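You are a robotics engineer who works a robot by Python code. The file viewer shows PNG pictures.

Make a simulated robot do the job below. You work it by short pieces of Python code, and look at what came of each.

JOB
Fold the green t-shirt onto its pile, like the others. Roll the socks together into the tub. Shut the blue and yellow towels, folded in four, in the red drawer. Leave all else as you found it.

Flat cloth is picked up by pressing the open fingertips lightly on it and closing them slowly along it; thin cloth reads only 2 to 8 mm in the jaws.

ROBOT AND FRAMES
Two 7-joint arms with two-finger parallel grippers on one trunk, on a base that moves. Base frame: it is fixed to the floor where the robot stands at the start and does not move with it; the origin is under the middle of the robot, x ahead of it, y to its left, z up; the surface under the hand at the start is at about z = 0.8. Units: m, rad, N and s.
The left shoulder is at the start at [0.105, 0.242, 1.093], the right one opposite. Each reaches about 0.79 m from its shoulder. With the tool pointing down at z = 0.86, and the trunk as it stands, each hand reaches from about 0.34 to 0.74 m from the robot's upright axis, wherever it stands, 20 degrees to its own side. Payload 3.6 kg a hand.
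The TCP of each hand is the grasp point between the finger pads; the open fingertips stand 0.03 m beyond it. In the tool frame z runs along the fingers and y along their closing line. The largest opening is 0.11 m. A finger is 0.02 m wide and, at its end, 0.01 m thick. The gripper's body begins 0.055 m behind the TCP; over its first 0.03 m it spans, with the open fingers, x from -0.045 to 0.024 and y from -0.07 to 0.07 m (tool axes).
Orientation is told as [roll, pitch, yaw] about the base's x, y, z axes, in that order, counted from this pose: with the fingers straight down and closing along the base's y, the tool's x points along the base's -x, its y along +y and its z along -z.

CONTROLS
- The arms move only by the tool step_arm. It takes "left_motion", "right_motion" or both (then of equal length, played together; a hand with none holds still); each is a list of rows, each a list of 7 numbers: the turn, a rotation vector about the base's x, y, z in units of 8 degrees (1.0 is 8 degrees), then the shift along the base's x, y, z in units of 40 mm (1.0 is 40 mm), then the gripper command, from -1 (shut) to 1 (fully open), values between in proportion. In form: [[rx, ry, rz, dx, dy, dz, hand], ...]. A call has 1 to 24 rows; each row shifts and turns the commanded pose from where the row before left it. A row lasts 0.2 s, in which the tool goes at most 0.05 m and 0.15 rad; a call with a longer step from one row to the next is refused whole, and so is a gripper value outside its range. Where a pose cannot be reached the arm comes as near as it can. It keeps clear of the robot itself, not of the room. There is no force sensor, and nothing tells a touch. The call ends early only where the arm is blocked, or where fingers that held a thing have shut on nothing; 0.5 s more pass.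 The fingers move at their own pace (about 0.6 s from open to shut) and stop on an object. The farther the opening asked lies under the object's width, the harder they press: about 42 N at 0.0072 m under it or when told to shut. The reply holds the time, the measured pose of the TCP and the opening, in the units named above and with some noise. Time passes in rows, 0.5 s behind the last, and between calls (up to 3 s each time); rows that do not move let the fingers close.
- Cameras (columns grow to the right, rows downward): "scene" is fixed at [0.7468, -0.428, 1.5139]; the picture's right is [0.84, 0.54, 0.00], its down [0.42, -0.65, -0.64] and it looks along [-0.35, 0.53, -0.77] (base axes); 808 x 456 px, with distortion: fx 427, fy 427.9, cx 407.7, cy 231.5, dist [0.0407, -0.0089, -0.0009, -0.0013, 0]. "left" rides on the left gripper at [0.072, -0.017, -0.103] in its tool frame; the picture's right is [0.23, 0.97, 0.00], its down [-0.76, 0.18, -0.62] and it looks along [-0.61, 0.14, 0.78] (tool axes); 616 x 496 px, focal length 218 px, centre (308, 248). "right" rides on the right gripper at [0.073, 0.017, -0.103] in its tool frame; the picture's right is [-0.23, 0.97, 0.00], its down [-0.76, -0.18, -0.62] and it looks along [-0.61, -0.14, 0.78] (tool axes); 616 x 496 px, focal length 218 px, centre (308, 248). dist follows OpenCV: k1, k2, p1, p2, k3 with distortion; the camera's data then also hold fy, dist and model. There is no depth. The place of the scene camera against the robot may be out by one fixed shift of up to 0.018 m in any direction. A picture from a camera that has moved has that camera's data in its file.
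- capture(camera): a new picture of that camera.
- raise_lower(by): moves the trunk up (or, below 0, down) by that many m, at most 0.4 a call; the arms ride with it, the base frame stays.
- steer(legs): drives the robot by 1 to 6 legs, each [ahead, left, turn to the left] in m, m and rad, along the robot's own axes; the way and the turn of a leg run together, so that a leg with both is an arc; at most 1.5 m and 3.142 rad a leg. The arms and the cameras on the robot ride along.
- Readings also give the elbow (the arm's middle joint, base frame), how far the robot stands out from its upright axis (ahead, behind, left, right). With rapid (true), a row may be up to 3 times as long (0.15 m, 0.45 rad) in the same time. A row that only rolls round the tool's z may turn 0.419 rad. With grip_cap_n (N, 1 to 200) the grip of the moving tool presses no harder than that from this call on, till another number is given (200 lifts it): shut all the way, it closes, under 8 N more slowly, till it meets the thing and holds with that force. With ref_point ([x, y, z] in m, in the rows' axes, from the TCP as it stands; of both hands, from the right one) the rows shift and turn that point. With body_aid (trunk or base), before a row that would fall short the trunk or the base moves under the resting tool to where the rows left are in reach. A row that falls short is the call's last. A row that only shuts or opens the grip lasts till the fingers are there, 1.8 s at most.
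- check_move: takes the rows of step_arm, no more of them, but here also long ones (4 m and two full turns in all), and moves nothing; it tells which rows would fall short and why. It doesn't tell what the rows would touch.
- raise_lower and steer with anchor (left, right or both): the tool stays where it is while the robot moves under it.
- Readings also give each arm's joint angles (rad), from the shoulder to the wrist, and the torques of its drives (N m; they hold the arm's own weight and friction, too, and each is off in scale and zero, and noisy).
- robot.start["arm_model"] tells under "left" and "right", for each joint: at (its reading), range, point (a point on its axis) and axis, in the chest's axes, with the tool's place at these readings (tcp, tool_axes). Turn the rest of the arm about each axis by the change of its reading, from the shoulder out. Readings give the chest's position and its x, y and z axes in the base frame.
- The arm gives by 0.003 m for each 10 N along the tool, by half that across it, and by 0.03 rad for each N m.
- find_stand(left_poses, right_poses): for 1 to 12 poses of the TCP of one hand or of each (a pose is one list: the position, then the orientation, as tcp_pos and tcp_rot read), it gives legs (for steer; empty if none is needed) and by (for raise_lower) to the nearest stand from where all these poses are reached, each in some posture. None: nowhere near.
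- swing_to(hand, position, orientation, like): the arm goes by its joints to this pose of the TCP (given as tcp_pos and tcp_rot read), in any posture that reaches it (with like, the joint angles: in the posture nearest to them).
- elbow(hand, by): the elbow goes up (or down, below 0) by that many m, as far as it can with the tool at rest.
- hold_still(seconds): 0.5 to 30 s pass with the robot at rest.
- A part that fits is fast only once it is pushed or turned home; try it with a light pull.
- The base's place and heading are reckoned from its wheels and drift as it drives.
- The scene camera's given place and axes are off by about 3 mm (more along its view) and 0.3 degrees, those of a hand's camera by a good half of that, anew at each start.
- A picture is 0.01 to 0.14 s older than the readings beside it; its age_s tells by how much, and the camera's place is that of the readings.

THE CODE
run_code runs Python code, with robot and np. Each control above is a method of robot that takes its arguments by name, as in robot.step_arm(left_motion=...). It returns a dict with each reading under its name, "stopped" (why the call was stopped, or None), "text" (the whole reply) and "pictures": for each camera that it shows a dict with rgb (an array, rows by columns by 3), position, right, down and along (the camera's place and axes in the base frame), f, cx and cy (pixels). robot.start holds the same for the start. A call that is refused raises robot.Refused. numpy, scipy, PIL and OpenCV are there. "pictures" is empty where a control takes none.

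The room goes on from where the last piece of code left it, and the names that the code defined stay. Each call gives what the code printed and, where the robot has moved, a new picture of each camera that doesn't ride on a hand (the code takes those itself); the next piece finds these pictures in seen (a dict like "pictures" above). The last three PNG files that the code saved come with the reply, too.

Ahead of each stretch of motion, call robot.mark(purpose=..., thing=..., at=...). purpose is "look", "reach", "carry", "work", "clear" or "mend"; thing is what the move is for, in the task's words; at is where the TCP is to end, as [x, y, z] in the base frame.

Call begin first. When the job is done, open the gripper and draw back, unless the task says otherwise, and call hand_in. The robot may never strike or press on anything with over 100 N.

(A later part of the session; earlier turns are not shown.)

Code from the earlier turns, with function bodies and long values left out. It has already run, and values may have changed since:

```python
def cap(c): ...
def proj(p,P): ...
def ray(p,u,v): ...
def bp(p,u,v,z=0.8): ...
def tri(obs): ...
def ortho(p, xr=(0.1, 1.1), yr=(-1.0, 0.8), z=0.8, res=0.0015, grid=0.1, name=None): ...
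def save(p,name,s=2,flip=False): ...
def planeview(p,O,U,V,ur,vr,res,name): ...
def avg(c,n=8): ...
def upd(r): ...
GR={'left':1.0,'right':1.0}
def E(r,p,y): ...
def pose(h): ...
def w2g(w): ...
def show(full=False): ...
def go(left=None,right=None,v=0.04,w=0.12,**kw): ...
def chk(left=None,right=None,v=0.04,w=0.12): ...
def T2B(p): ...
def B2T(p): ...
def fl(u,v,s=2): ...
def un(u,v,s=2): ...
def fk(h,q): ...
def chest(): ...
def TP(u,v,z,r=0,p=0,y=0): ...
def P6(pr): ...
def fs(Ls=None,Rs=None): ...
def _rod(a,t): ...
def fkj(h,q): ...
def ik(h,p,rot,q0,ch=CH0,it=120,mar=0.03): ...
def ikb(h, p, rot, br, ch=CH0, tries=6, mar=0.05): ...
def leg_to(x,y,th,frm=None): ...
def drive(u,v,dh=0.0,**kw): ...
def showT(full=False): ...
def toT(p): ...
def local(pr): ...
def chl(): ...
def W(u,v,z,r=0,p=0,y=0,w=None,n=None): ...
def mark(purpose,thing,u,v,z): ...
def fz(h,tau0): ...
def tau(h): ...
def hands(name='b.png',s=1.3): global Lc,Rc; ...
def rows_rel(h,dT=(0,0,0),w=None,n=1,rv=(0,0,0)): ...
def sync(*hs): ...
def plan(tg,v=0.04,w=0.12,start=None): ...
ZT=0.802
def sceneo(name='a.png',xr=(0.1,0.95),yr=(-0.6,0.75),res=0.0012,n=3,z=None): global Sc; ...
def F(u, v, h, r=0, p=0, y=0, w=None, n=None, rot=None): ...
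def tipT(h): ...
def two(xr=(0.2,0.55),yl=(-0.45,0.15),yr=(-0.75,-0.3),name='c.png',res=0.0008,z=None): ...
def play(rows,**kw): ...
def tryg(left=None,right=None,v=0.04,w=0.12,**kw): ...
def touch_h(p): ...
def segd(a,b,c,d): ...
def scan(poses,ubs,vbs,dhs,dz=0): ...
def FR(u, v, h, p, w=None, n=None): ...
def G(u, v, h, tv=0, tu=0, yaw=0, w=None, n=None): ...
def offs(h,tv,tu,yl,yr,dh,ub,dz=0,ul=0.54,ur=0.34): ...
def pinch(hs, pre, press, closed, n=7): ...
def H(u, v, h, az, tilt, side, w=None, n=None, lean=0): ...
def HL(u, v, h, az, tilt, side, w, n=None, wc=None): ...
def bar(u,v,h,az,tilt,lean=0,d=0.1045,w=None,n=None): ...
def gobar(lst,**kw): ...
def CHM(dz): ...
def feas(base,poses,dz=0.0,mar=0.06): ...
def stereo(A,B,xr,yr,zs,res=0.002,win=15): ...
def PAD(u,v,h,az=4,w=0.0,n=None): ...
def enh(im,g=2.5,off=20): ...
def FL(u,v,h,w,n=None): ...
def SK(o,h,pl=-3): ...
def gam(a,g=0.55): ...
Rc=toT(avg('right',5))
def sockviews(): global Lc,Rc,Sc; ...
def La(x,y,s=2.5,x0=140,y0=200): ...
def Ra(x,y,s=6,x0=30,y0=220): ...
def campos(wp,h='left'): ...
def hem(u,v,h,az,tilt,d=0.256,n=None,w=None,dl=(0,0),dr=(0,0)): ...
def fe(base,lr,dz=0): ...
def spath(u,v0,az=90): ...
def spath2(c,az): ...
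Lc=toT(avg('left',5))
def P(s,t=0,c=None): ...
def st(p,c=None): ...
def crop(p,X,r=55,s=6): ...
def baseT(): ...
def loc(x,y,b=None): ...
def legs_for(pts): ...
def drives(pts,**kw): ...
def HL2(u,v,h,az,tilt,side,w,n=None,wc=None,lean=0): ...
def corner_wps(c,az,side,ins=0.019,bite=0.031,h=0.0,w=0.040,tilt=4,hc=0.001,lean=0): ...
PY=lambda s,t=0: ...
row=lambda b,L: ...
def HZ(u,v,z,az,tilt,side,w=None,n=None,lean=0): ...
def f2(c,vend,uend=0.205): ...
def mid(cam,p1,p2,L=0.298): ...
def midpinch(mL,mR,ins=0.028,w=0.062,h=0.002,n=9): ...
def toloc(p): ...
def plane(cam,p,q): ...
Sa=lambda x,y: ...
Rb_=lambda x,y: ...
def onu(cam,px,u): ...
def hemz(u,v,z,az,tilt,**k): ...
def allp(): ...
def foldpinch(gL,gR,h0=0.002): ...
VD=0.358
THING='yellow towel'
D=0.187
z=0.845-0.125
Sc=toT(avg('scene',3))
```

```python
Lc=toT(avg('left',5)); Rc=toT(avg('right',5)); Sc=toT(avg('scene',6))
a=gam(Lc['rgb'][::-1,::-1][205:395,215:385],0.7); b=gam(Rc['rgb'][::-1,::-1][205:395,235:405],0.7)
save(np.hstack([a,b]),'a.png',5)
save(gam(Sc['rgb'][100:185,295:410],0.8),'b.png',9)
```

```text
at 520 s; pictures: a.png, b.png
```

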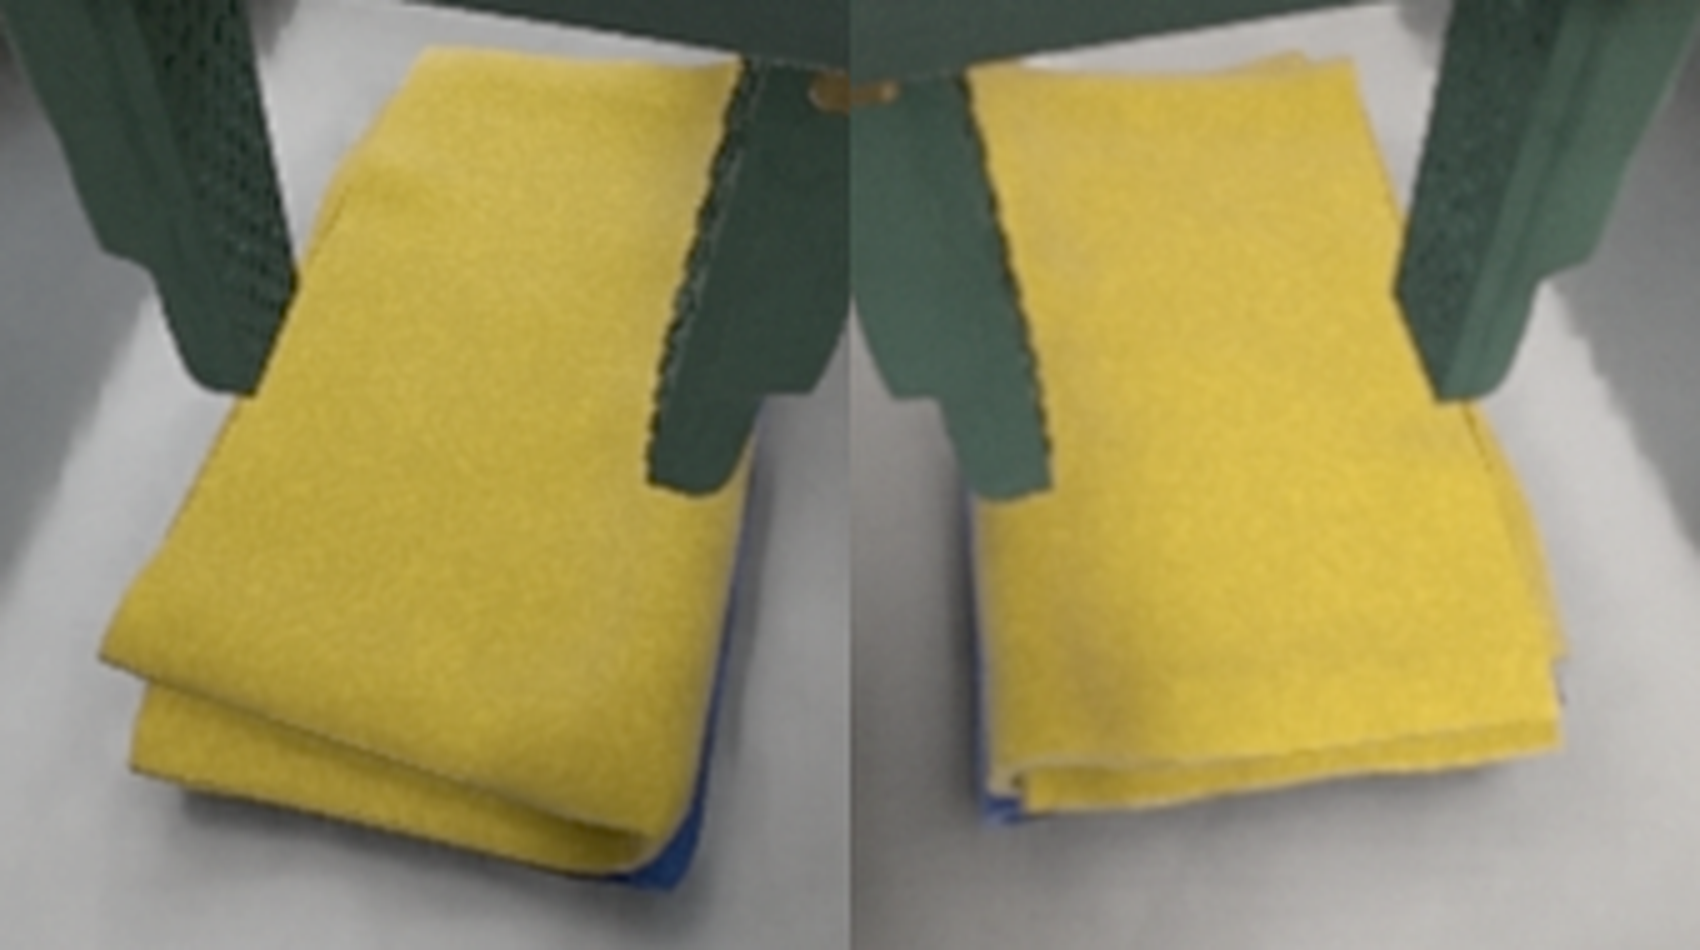

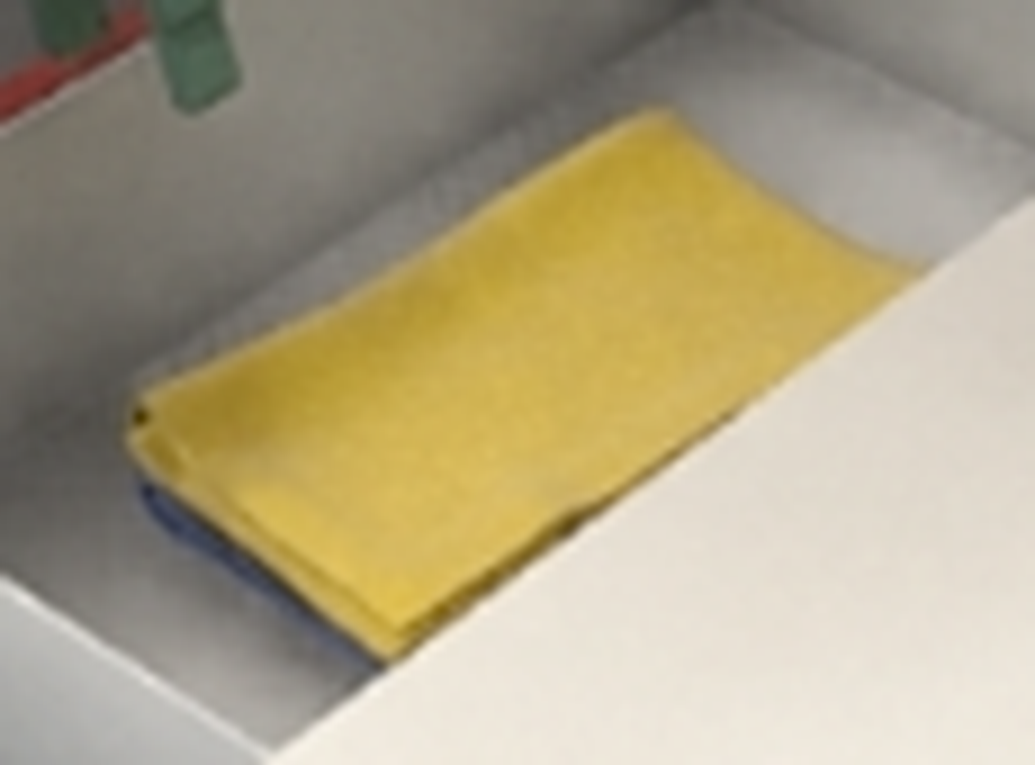

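```python
Lq=lambda x,y:fl(215+(x+0.5)/5-0.5,205+(y+0.5)/5-0.5,1); Rq=lambda x,y:fl(235+(x-850+0.5)/5-0.5,205+(y+0.5)/5-0.5,1)
print('left far top',tri([(Lc,*Lq(100,655)),(Rc,*Rq(1352,62))]))
print('left far lower leaf',tri([(Lc,*Lq(132,767)),(Rc,*Rq(1298,53))]))
print('right far top',tri([(Lc,*Lq(424,48)),(Rc,*Rq(1556,708))]))
def try_only(**tg):
    rows=plan(tg,0.04,0.13); n=len(next(iter(rows.values())))
    if n>24: return f'{n} rows'
    return n,robot.check_move(**{h+'_motion':rows[h] for h in rows})['text']
for v in (0.50,0.55):
    print(v,try_only(left=[HZ(-0.14,v-0.02,0.84,0,0,1,0.01),HZ(-0.215,v,0.80,0,0,1,0.0),HZ(-0.215,v,0.735,0,0,1,0.0),HZ(-0.10,v,0.735,0,15,1),HZ(0.03,v,0.73,0,40,1),HZ(0.135,v,0.725,0,55,1)]))
```

```text
left far top (array([0.0653, 0.4657, 0.6944]), [0.004947578545871028, 0.004947578545871054])
left far lower leaf (array([0.0519, 0.4873, 0.6806]), [0.00539187116204595, 0.0053918711620458935])
right far top (array([0.0381, 0.2276, 0.6986]), [0.006036757984691892, 0.006036757984691937])
0.5 (17, 'left hand would fall short: row 3, 4, 5 (row 3: joint 4 at its end (1 is at the shoulder); short by 0.03 m and 0.0 rad; another posture of the arm reaches the last pose; with body_aid the robot looks for a place from which the rows are in reach)')
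0.55 (18, 'left hand would fall short: row 4, 5, 6 (row 4: joint 4 at its end (1 is at the shoulder); short by 0.031 m and 0.0 rad; another posture of the arm reaches the last pose; with body_aid the robot looks for a place from which the rows are in reach)')
at 520 s; pictures: scene
```

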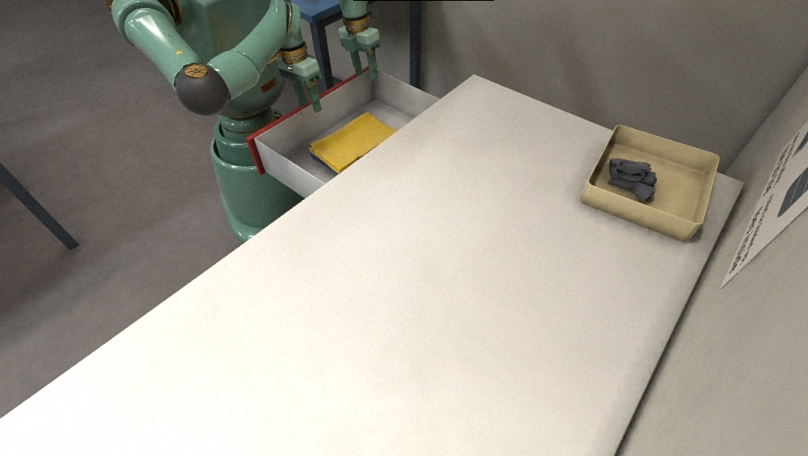

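```python
mark('reach','red drawer',-0.222,0.355,0.77)
drives([(-0.583,0.212,0)]); showT()
print(tryg(left=[HZ(-0.218,0.355,0.80,0,10,1,0.015),HZ(-0.216,0.355,0.742,0,14,1,0.0)],v=0.03))
hands('h.png',1.3); showT(True)
print('red top',[bp(Lc,*fl(x,y,1.3),0.768).round(3) for x,y in [(300,500)]])
```

```text
left T [-0.1712  0.3547  0.8699] [  9.    0.1 -98.1] w 0.0505 elb [-0.23  0.65  1.04]
right T [-0.2002  0.1492  0.8703] [-9.1 -0.1 81.7] w 0.0496 elb [-0.18 -0.13  1.05]
t 521.1 baseT [-0.5777  0.2109] -0.23 chestT [-0.4924  0.2115  1.0968] stopped None
True
left T [-0.2221  0.3554  0.7699] [ 13.9   0.1 -89.9] w 0.0 elb [-0.25  0.64  0.98]
   q [1.347, 0.745, -1.702, 2.433, 1.396, -1.937, 0.784] tau [8.29, 2.83, 5.46, 3.84, -0.35, -0.03, -0.26]
right T [-0.1989  0.1498  0.8698] [-9.   0.  81.8] w 0.0496 elb [-0.18 -0.13  1.05]
   q [1.665, 0.419, -1.562, 2.267, 1.988, -2.07, 1.101] tau [12.36, -0.04, 6.46, 0.65, -0.01, -0.09, -0.02]
t 522.5 baseT [-0.5769  0.21  ] -0.17 chestT [-0.491   0.2122  1.0964] stopped None
red top [array([-0.202,  0.423,  0.768])]
at 523 s; pictures: scene, h.png
```

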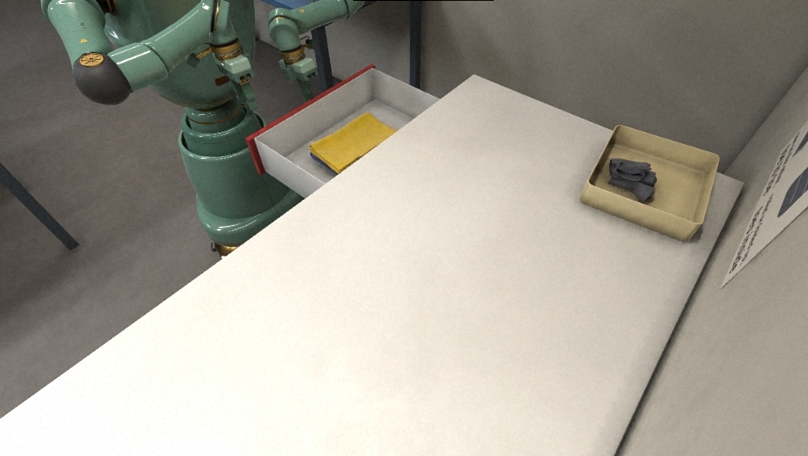

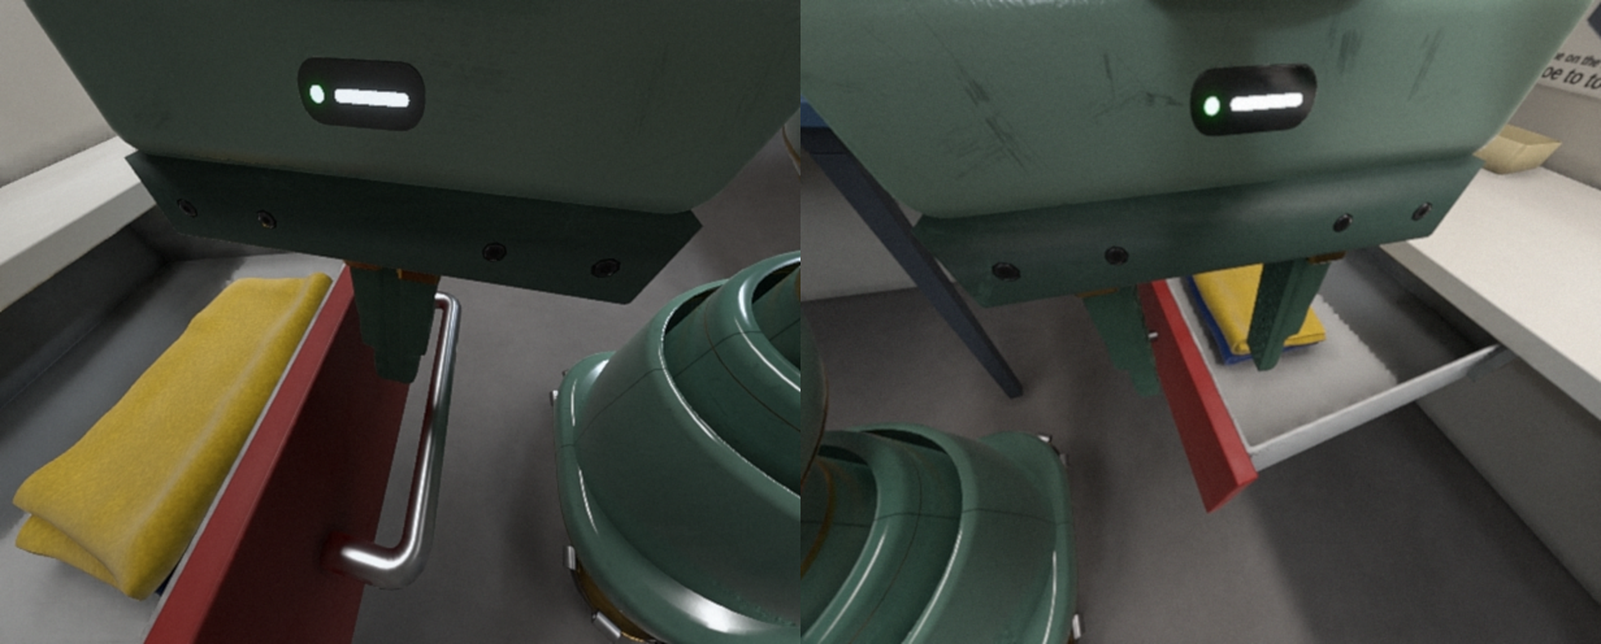

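```python
print('front',[bp(Lc,*fl(x,y,1.3),0.768).round(4) for x,y in [(196,635),(296,420),(345,310)]],'table edge',[bp(Lc,*fl(x,y,1.3),ZT).round(3) for x,y in [(5,263),(120,190)]])
mark('work','red drawer',0.115,0.355,0.755)
print(tryg(left=[HZ(-0.195,0.355,0.742,0,17,1,n=3),HZ(-0.08,0.356,0.740,0,34,1),HZ(0.04,0.357,0.738,0,50,1),HZ(0.095,0.357,0.736,0,55,1),HZ(0.118,0.357,0.736,0,55,1,n=3)],v=0.022))
hands('h.png',1.3); showT(True); print(tipT('left'))
```

```text
front [array([-0.1866,  0.4591,  0.768 ]), array([-0.1869,  0.3981,  0.768 ]), array([-0.1859,  0.3377,  0.768 ])] table edge [array([0.141, 0.318, 0.802]), array([0.162, 0.182, 0.802])]
True
left T [0.0946 0.3575 0.752 ] [ 54.8   0.1 -90. ] w 0.0 elb [-0.22  0.58  0.96]
   q [1.353, 0.515, -1.648, 1.496, 0.452, -1.152, 0.307] tau [14.33, 2.46, 8.37, 1.83, -1.18, -0.53, -0.2]
right T [-0.1988  0.1497  0.8696] [-9.   0.  81.8] w 0.0496 elb [-0.18 -0.13  1.05]
   q [1.663, 0.419, -1.564, 2.267, 1.986, -2.07, 1.101] tau [12.17, 0.41, 6.69, 0.68, 0.06, -0.07, -0.04]
t 526.9 baseT [-0.577   0.2099] -0.17 chestT [-0.4911  0.212   1.0968] stopped None
[ 0.1192  0.3575 -0.0693]
at 527 s; pictures: scene, h.png
```

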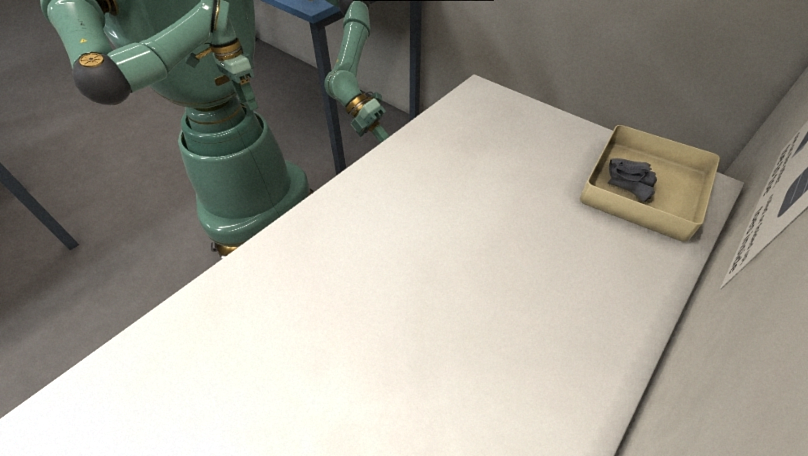

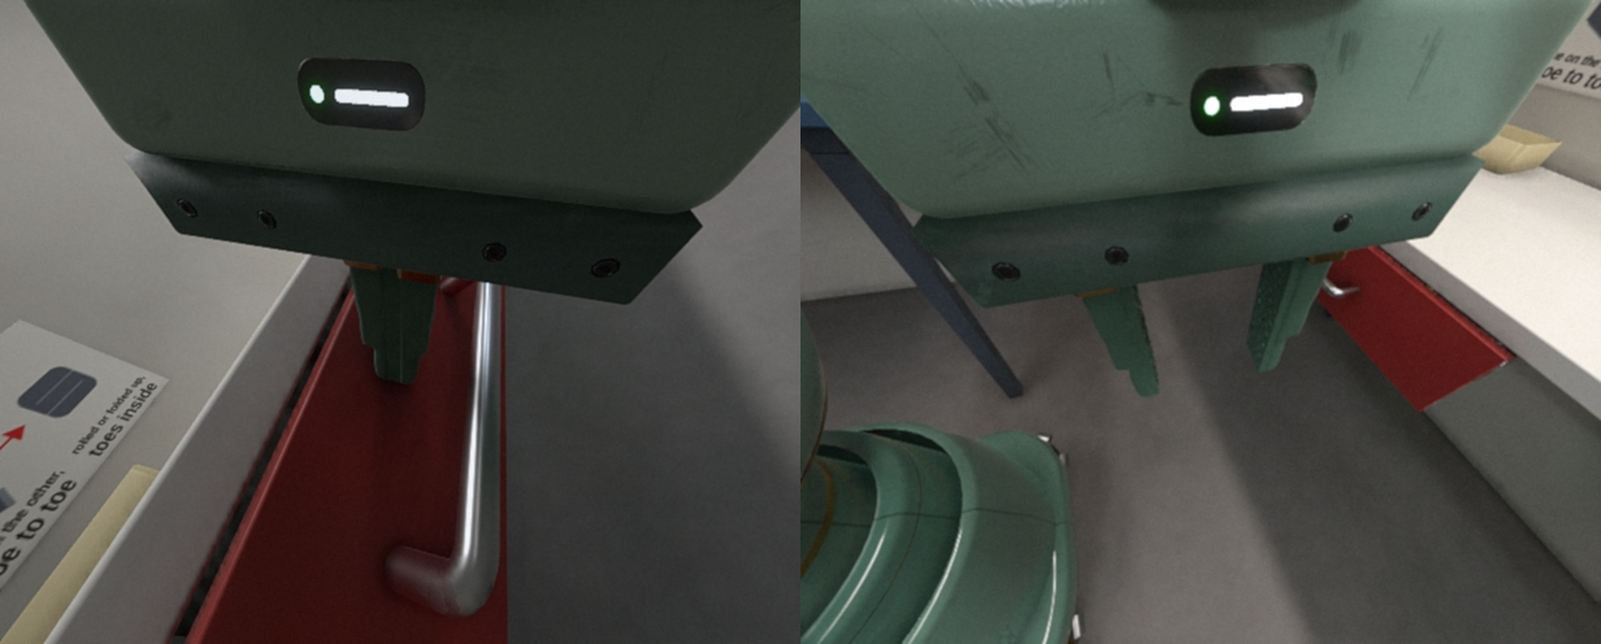

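```python
print(tipT('left'))
hands('h.png',1.3)
```

```text
[ 0.1192  0.3575 -0.0693]
at 527 s; pictures: h.png
```

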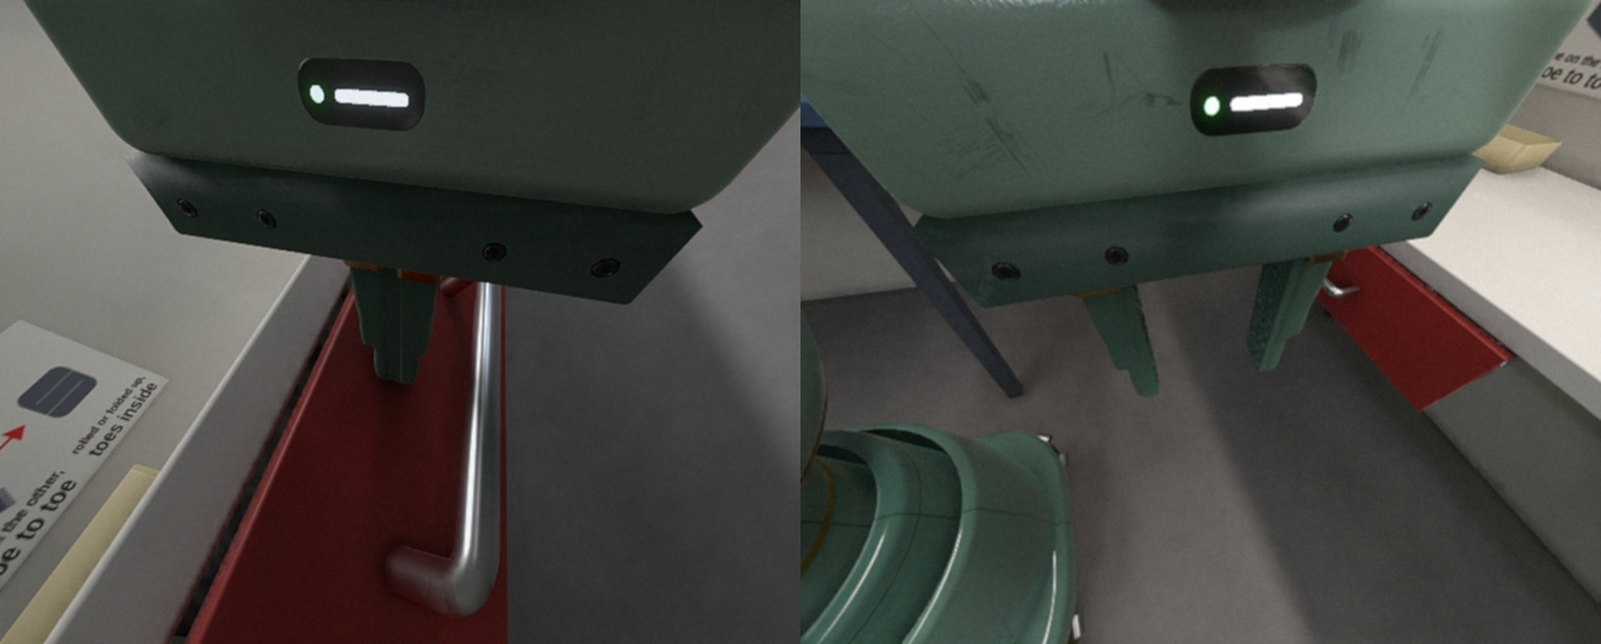

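```python
t0=tau('left')
mark('work','red drawer',0.118,0.357,0.753)
r=tryg(left=[HZ(0.136,0.357,0.736,0,55,1)],v=0.01)
print(tipT('left'),fz('left',t0))
hands('h.png',1.3)
```

```text
[ 0.1374  0.3581 -0.0689] [-2.7173  0.5382  1.7553]
at 528 s; pictures: scene, h.png
```

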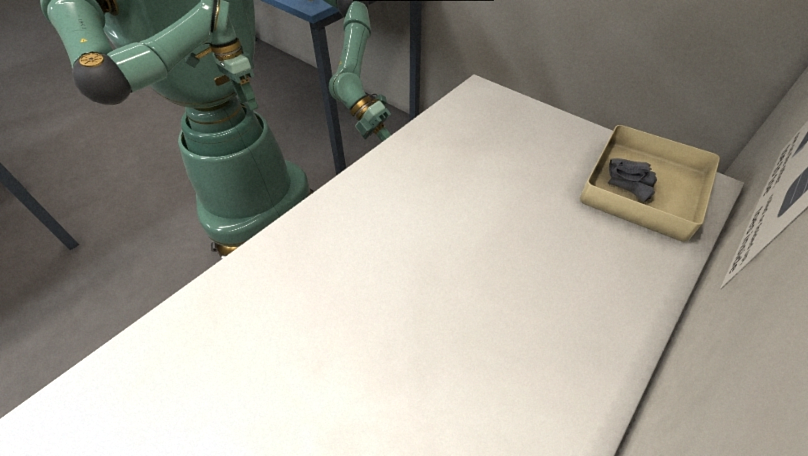

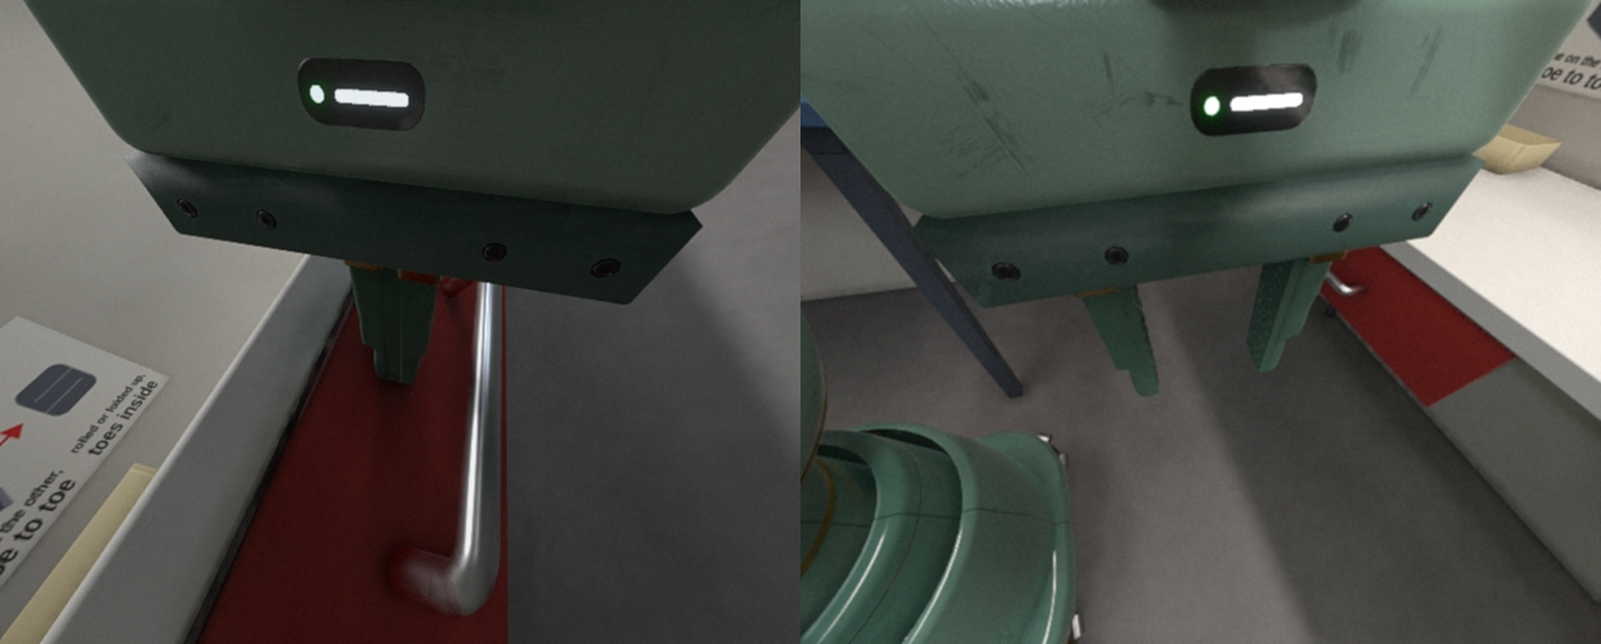

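```python
mark('work','red drawer',0.119,0.357,0.753)
r=tryg(left=[HZ(0.143,0.357,0.736,0,55,1)],v=0.005)
print(tipT('left'),fz('left',t0))
hands('h.png',1.3)
```

```text
[ 0.1376  0.3581 -0.0687] [-17.1429   2.8026   2.4132]
at 528 s; pictures: scene, h.png
```

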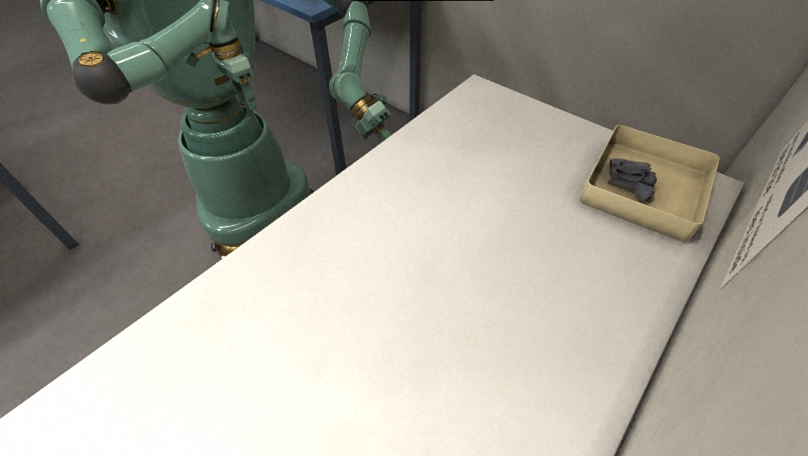

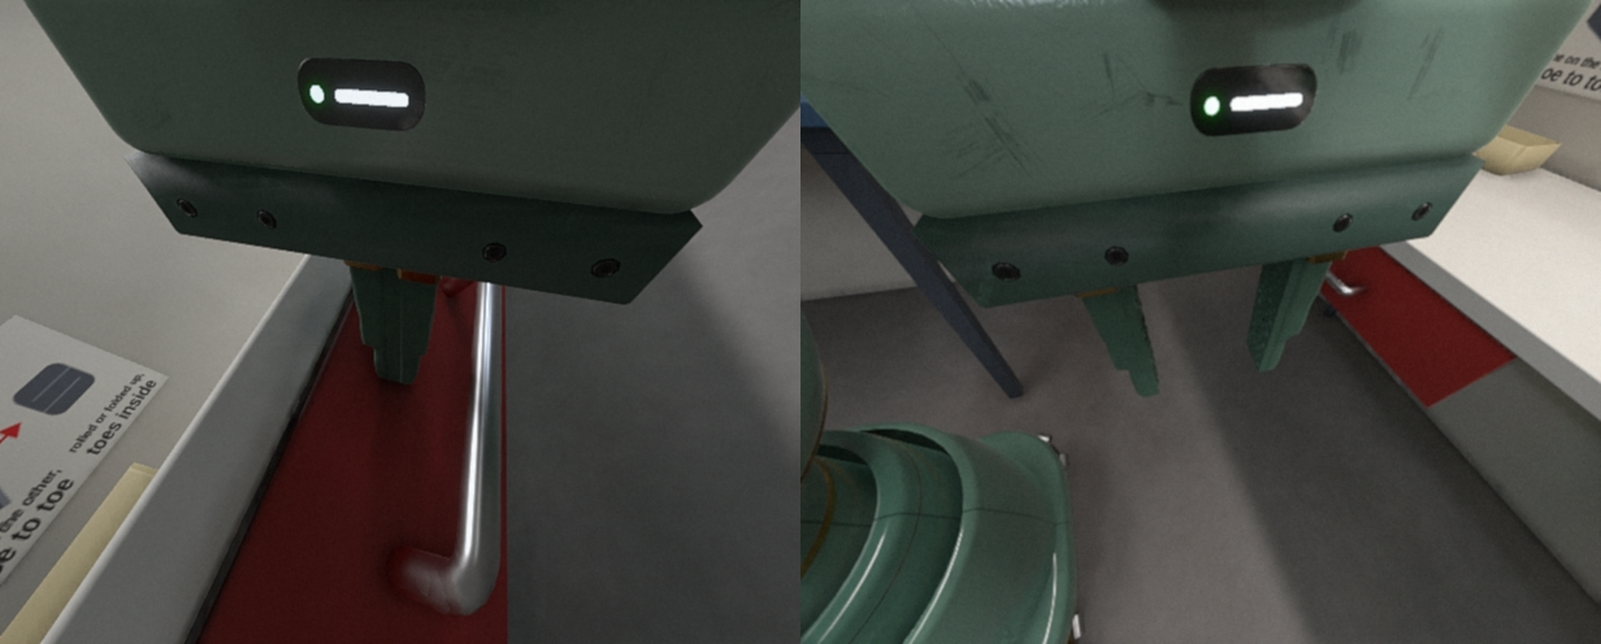

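```python
mark('clear','red drawer',-0.062,0.38,0.907)
r=tryg(left=[HZ(0.05,0.357,0.79,0,50,1),HZ(-0.05,0.38,0.88,0,25,1,0.11)],right=[(None,None,1.0,4)],v=0.03)
print(r is not False, tipT('left'),tipT('right'))
showT()
hands('h.png',1.3)
```

```text
Traceback (most recent call last):
  File "code187", line 2, in <module>
    r=tryg(left=[HZ(0.05,0.357,0.79,0,50,1),HZ(-0.05,0.38,0.88,0,25,1,0.11)],right=[(None,None,1.0,4)],v=0.03)
  File "code30", line 6, in tryg
    rows=plan(tg,v,w); n=len(next(iter(rows.values())))
  File "code18", line 19, in plan
    return _plan(tg,v,w,start or {h:(*CMD[h],GR[h]) for h in tg})
  File "code4", line 26, in plan
    wp=tg[h][k]; p0,r0,g0=cur[h]
       ~~~~~^^^
IndexError: list index out of range
at 528 s; pictures: none, as the robot has not moved
```

```python
print(GR)
r=tryg(left=[HZ(0.05,0.357,0.79,0,50,1),HZ(-0.05,0.38,0.88,0,25,1,0.11)],right=[(None,None,GR['right'],1),(None,None,1.0,1)],v=0.03)
print(r is not False, tipT('left'),tipT('right'))
showT()
hands('h.png',1.3)
```

```text
{'left': -1.0, 'right': -0.09090909090909083}
True [-0.0489  0.3802  0.0743] [-0.1949  0.1481  0.0361]
left T [-0.0617  0.3802  0.9055] [ 25.1  -0.  -90. ] w 0.11 elb [-0.23  0.66  1.07]
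right T [-0.1995  0.1487  0.8697] [-8.8 -0.1 81.8] w 0.11 elb [-0.18 -0.13  1.05]
t 531.1 baseT [-0.577  0.21 ] -0.17 chestT [-0.4908  0.2122  1.0959] stopped None
at 531 s; pictures: scene, h.png
```

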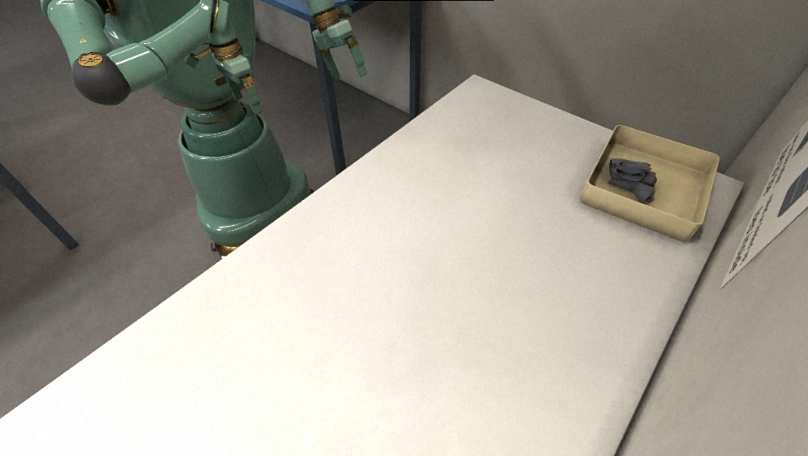

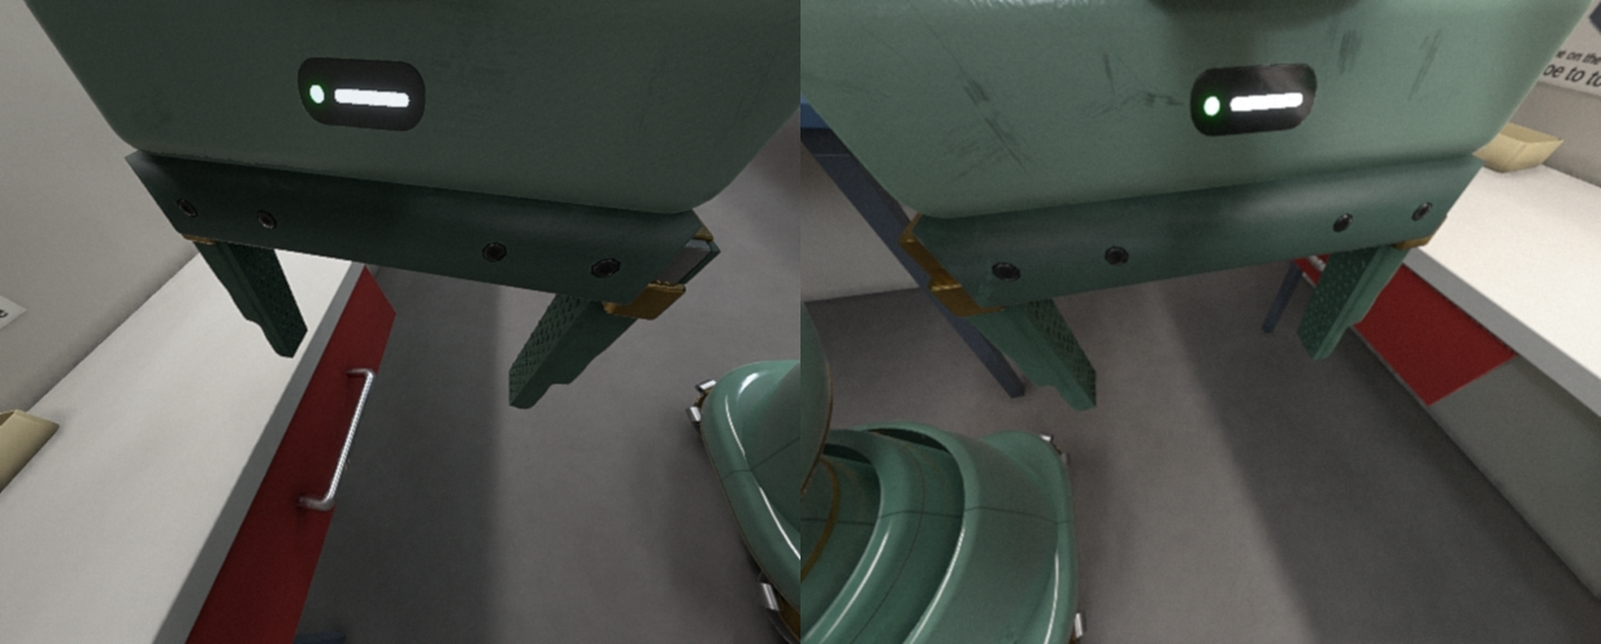

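```python
import cv2
from PIL import Image
ims=[robot.capture(camera='scene')['pictures']['scene']['rgb'].astype(np.float32) for _ in range(4)]
im=np.mean(ims,0)
c=im[115:250,570:735]
c=(255*(c/255)**0.65).clip(0,255).astype(np.uint8)
Image.fromarray(cv2.resize(c,None,fx=6,fy=6,interpolation=cv2.INTER_CUBIC)).save('tub.png')
```

```text
at 531 s; pictures: tub.png
```

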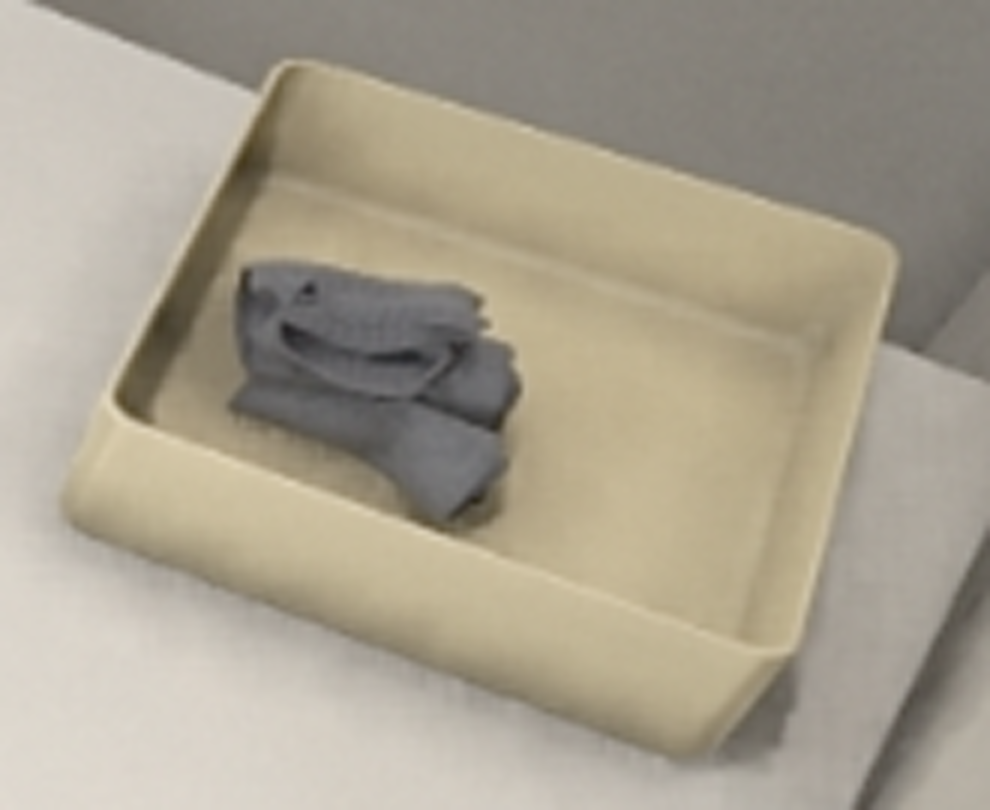

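Request:
hand_in()

```text
Handed in.
```

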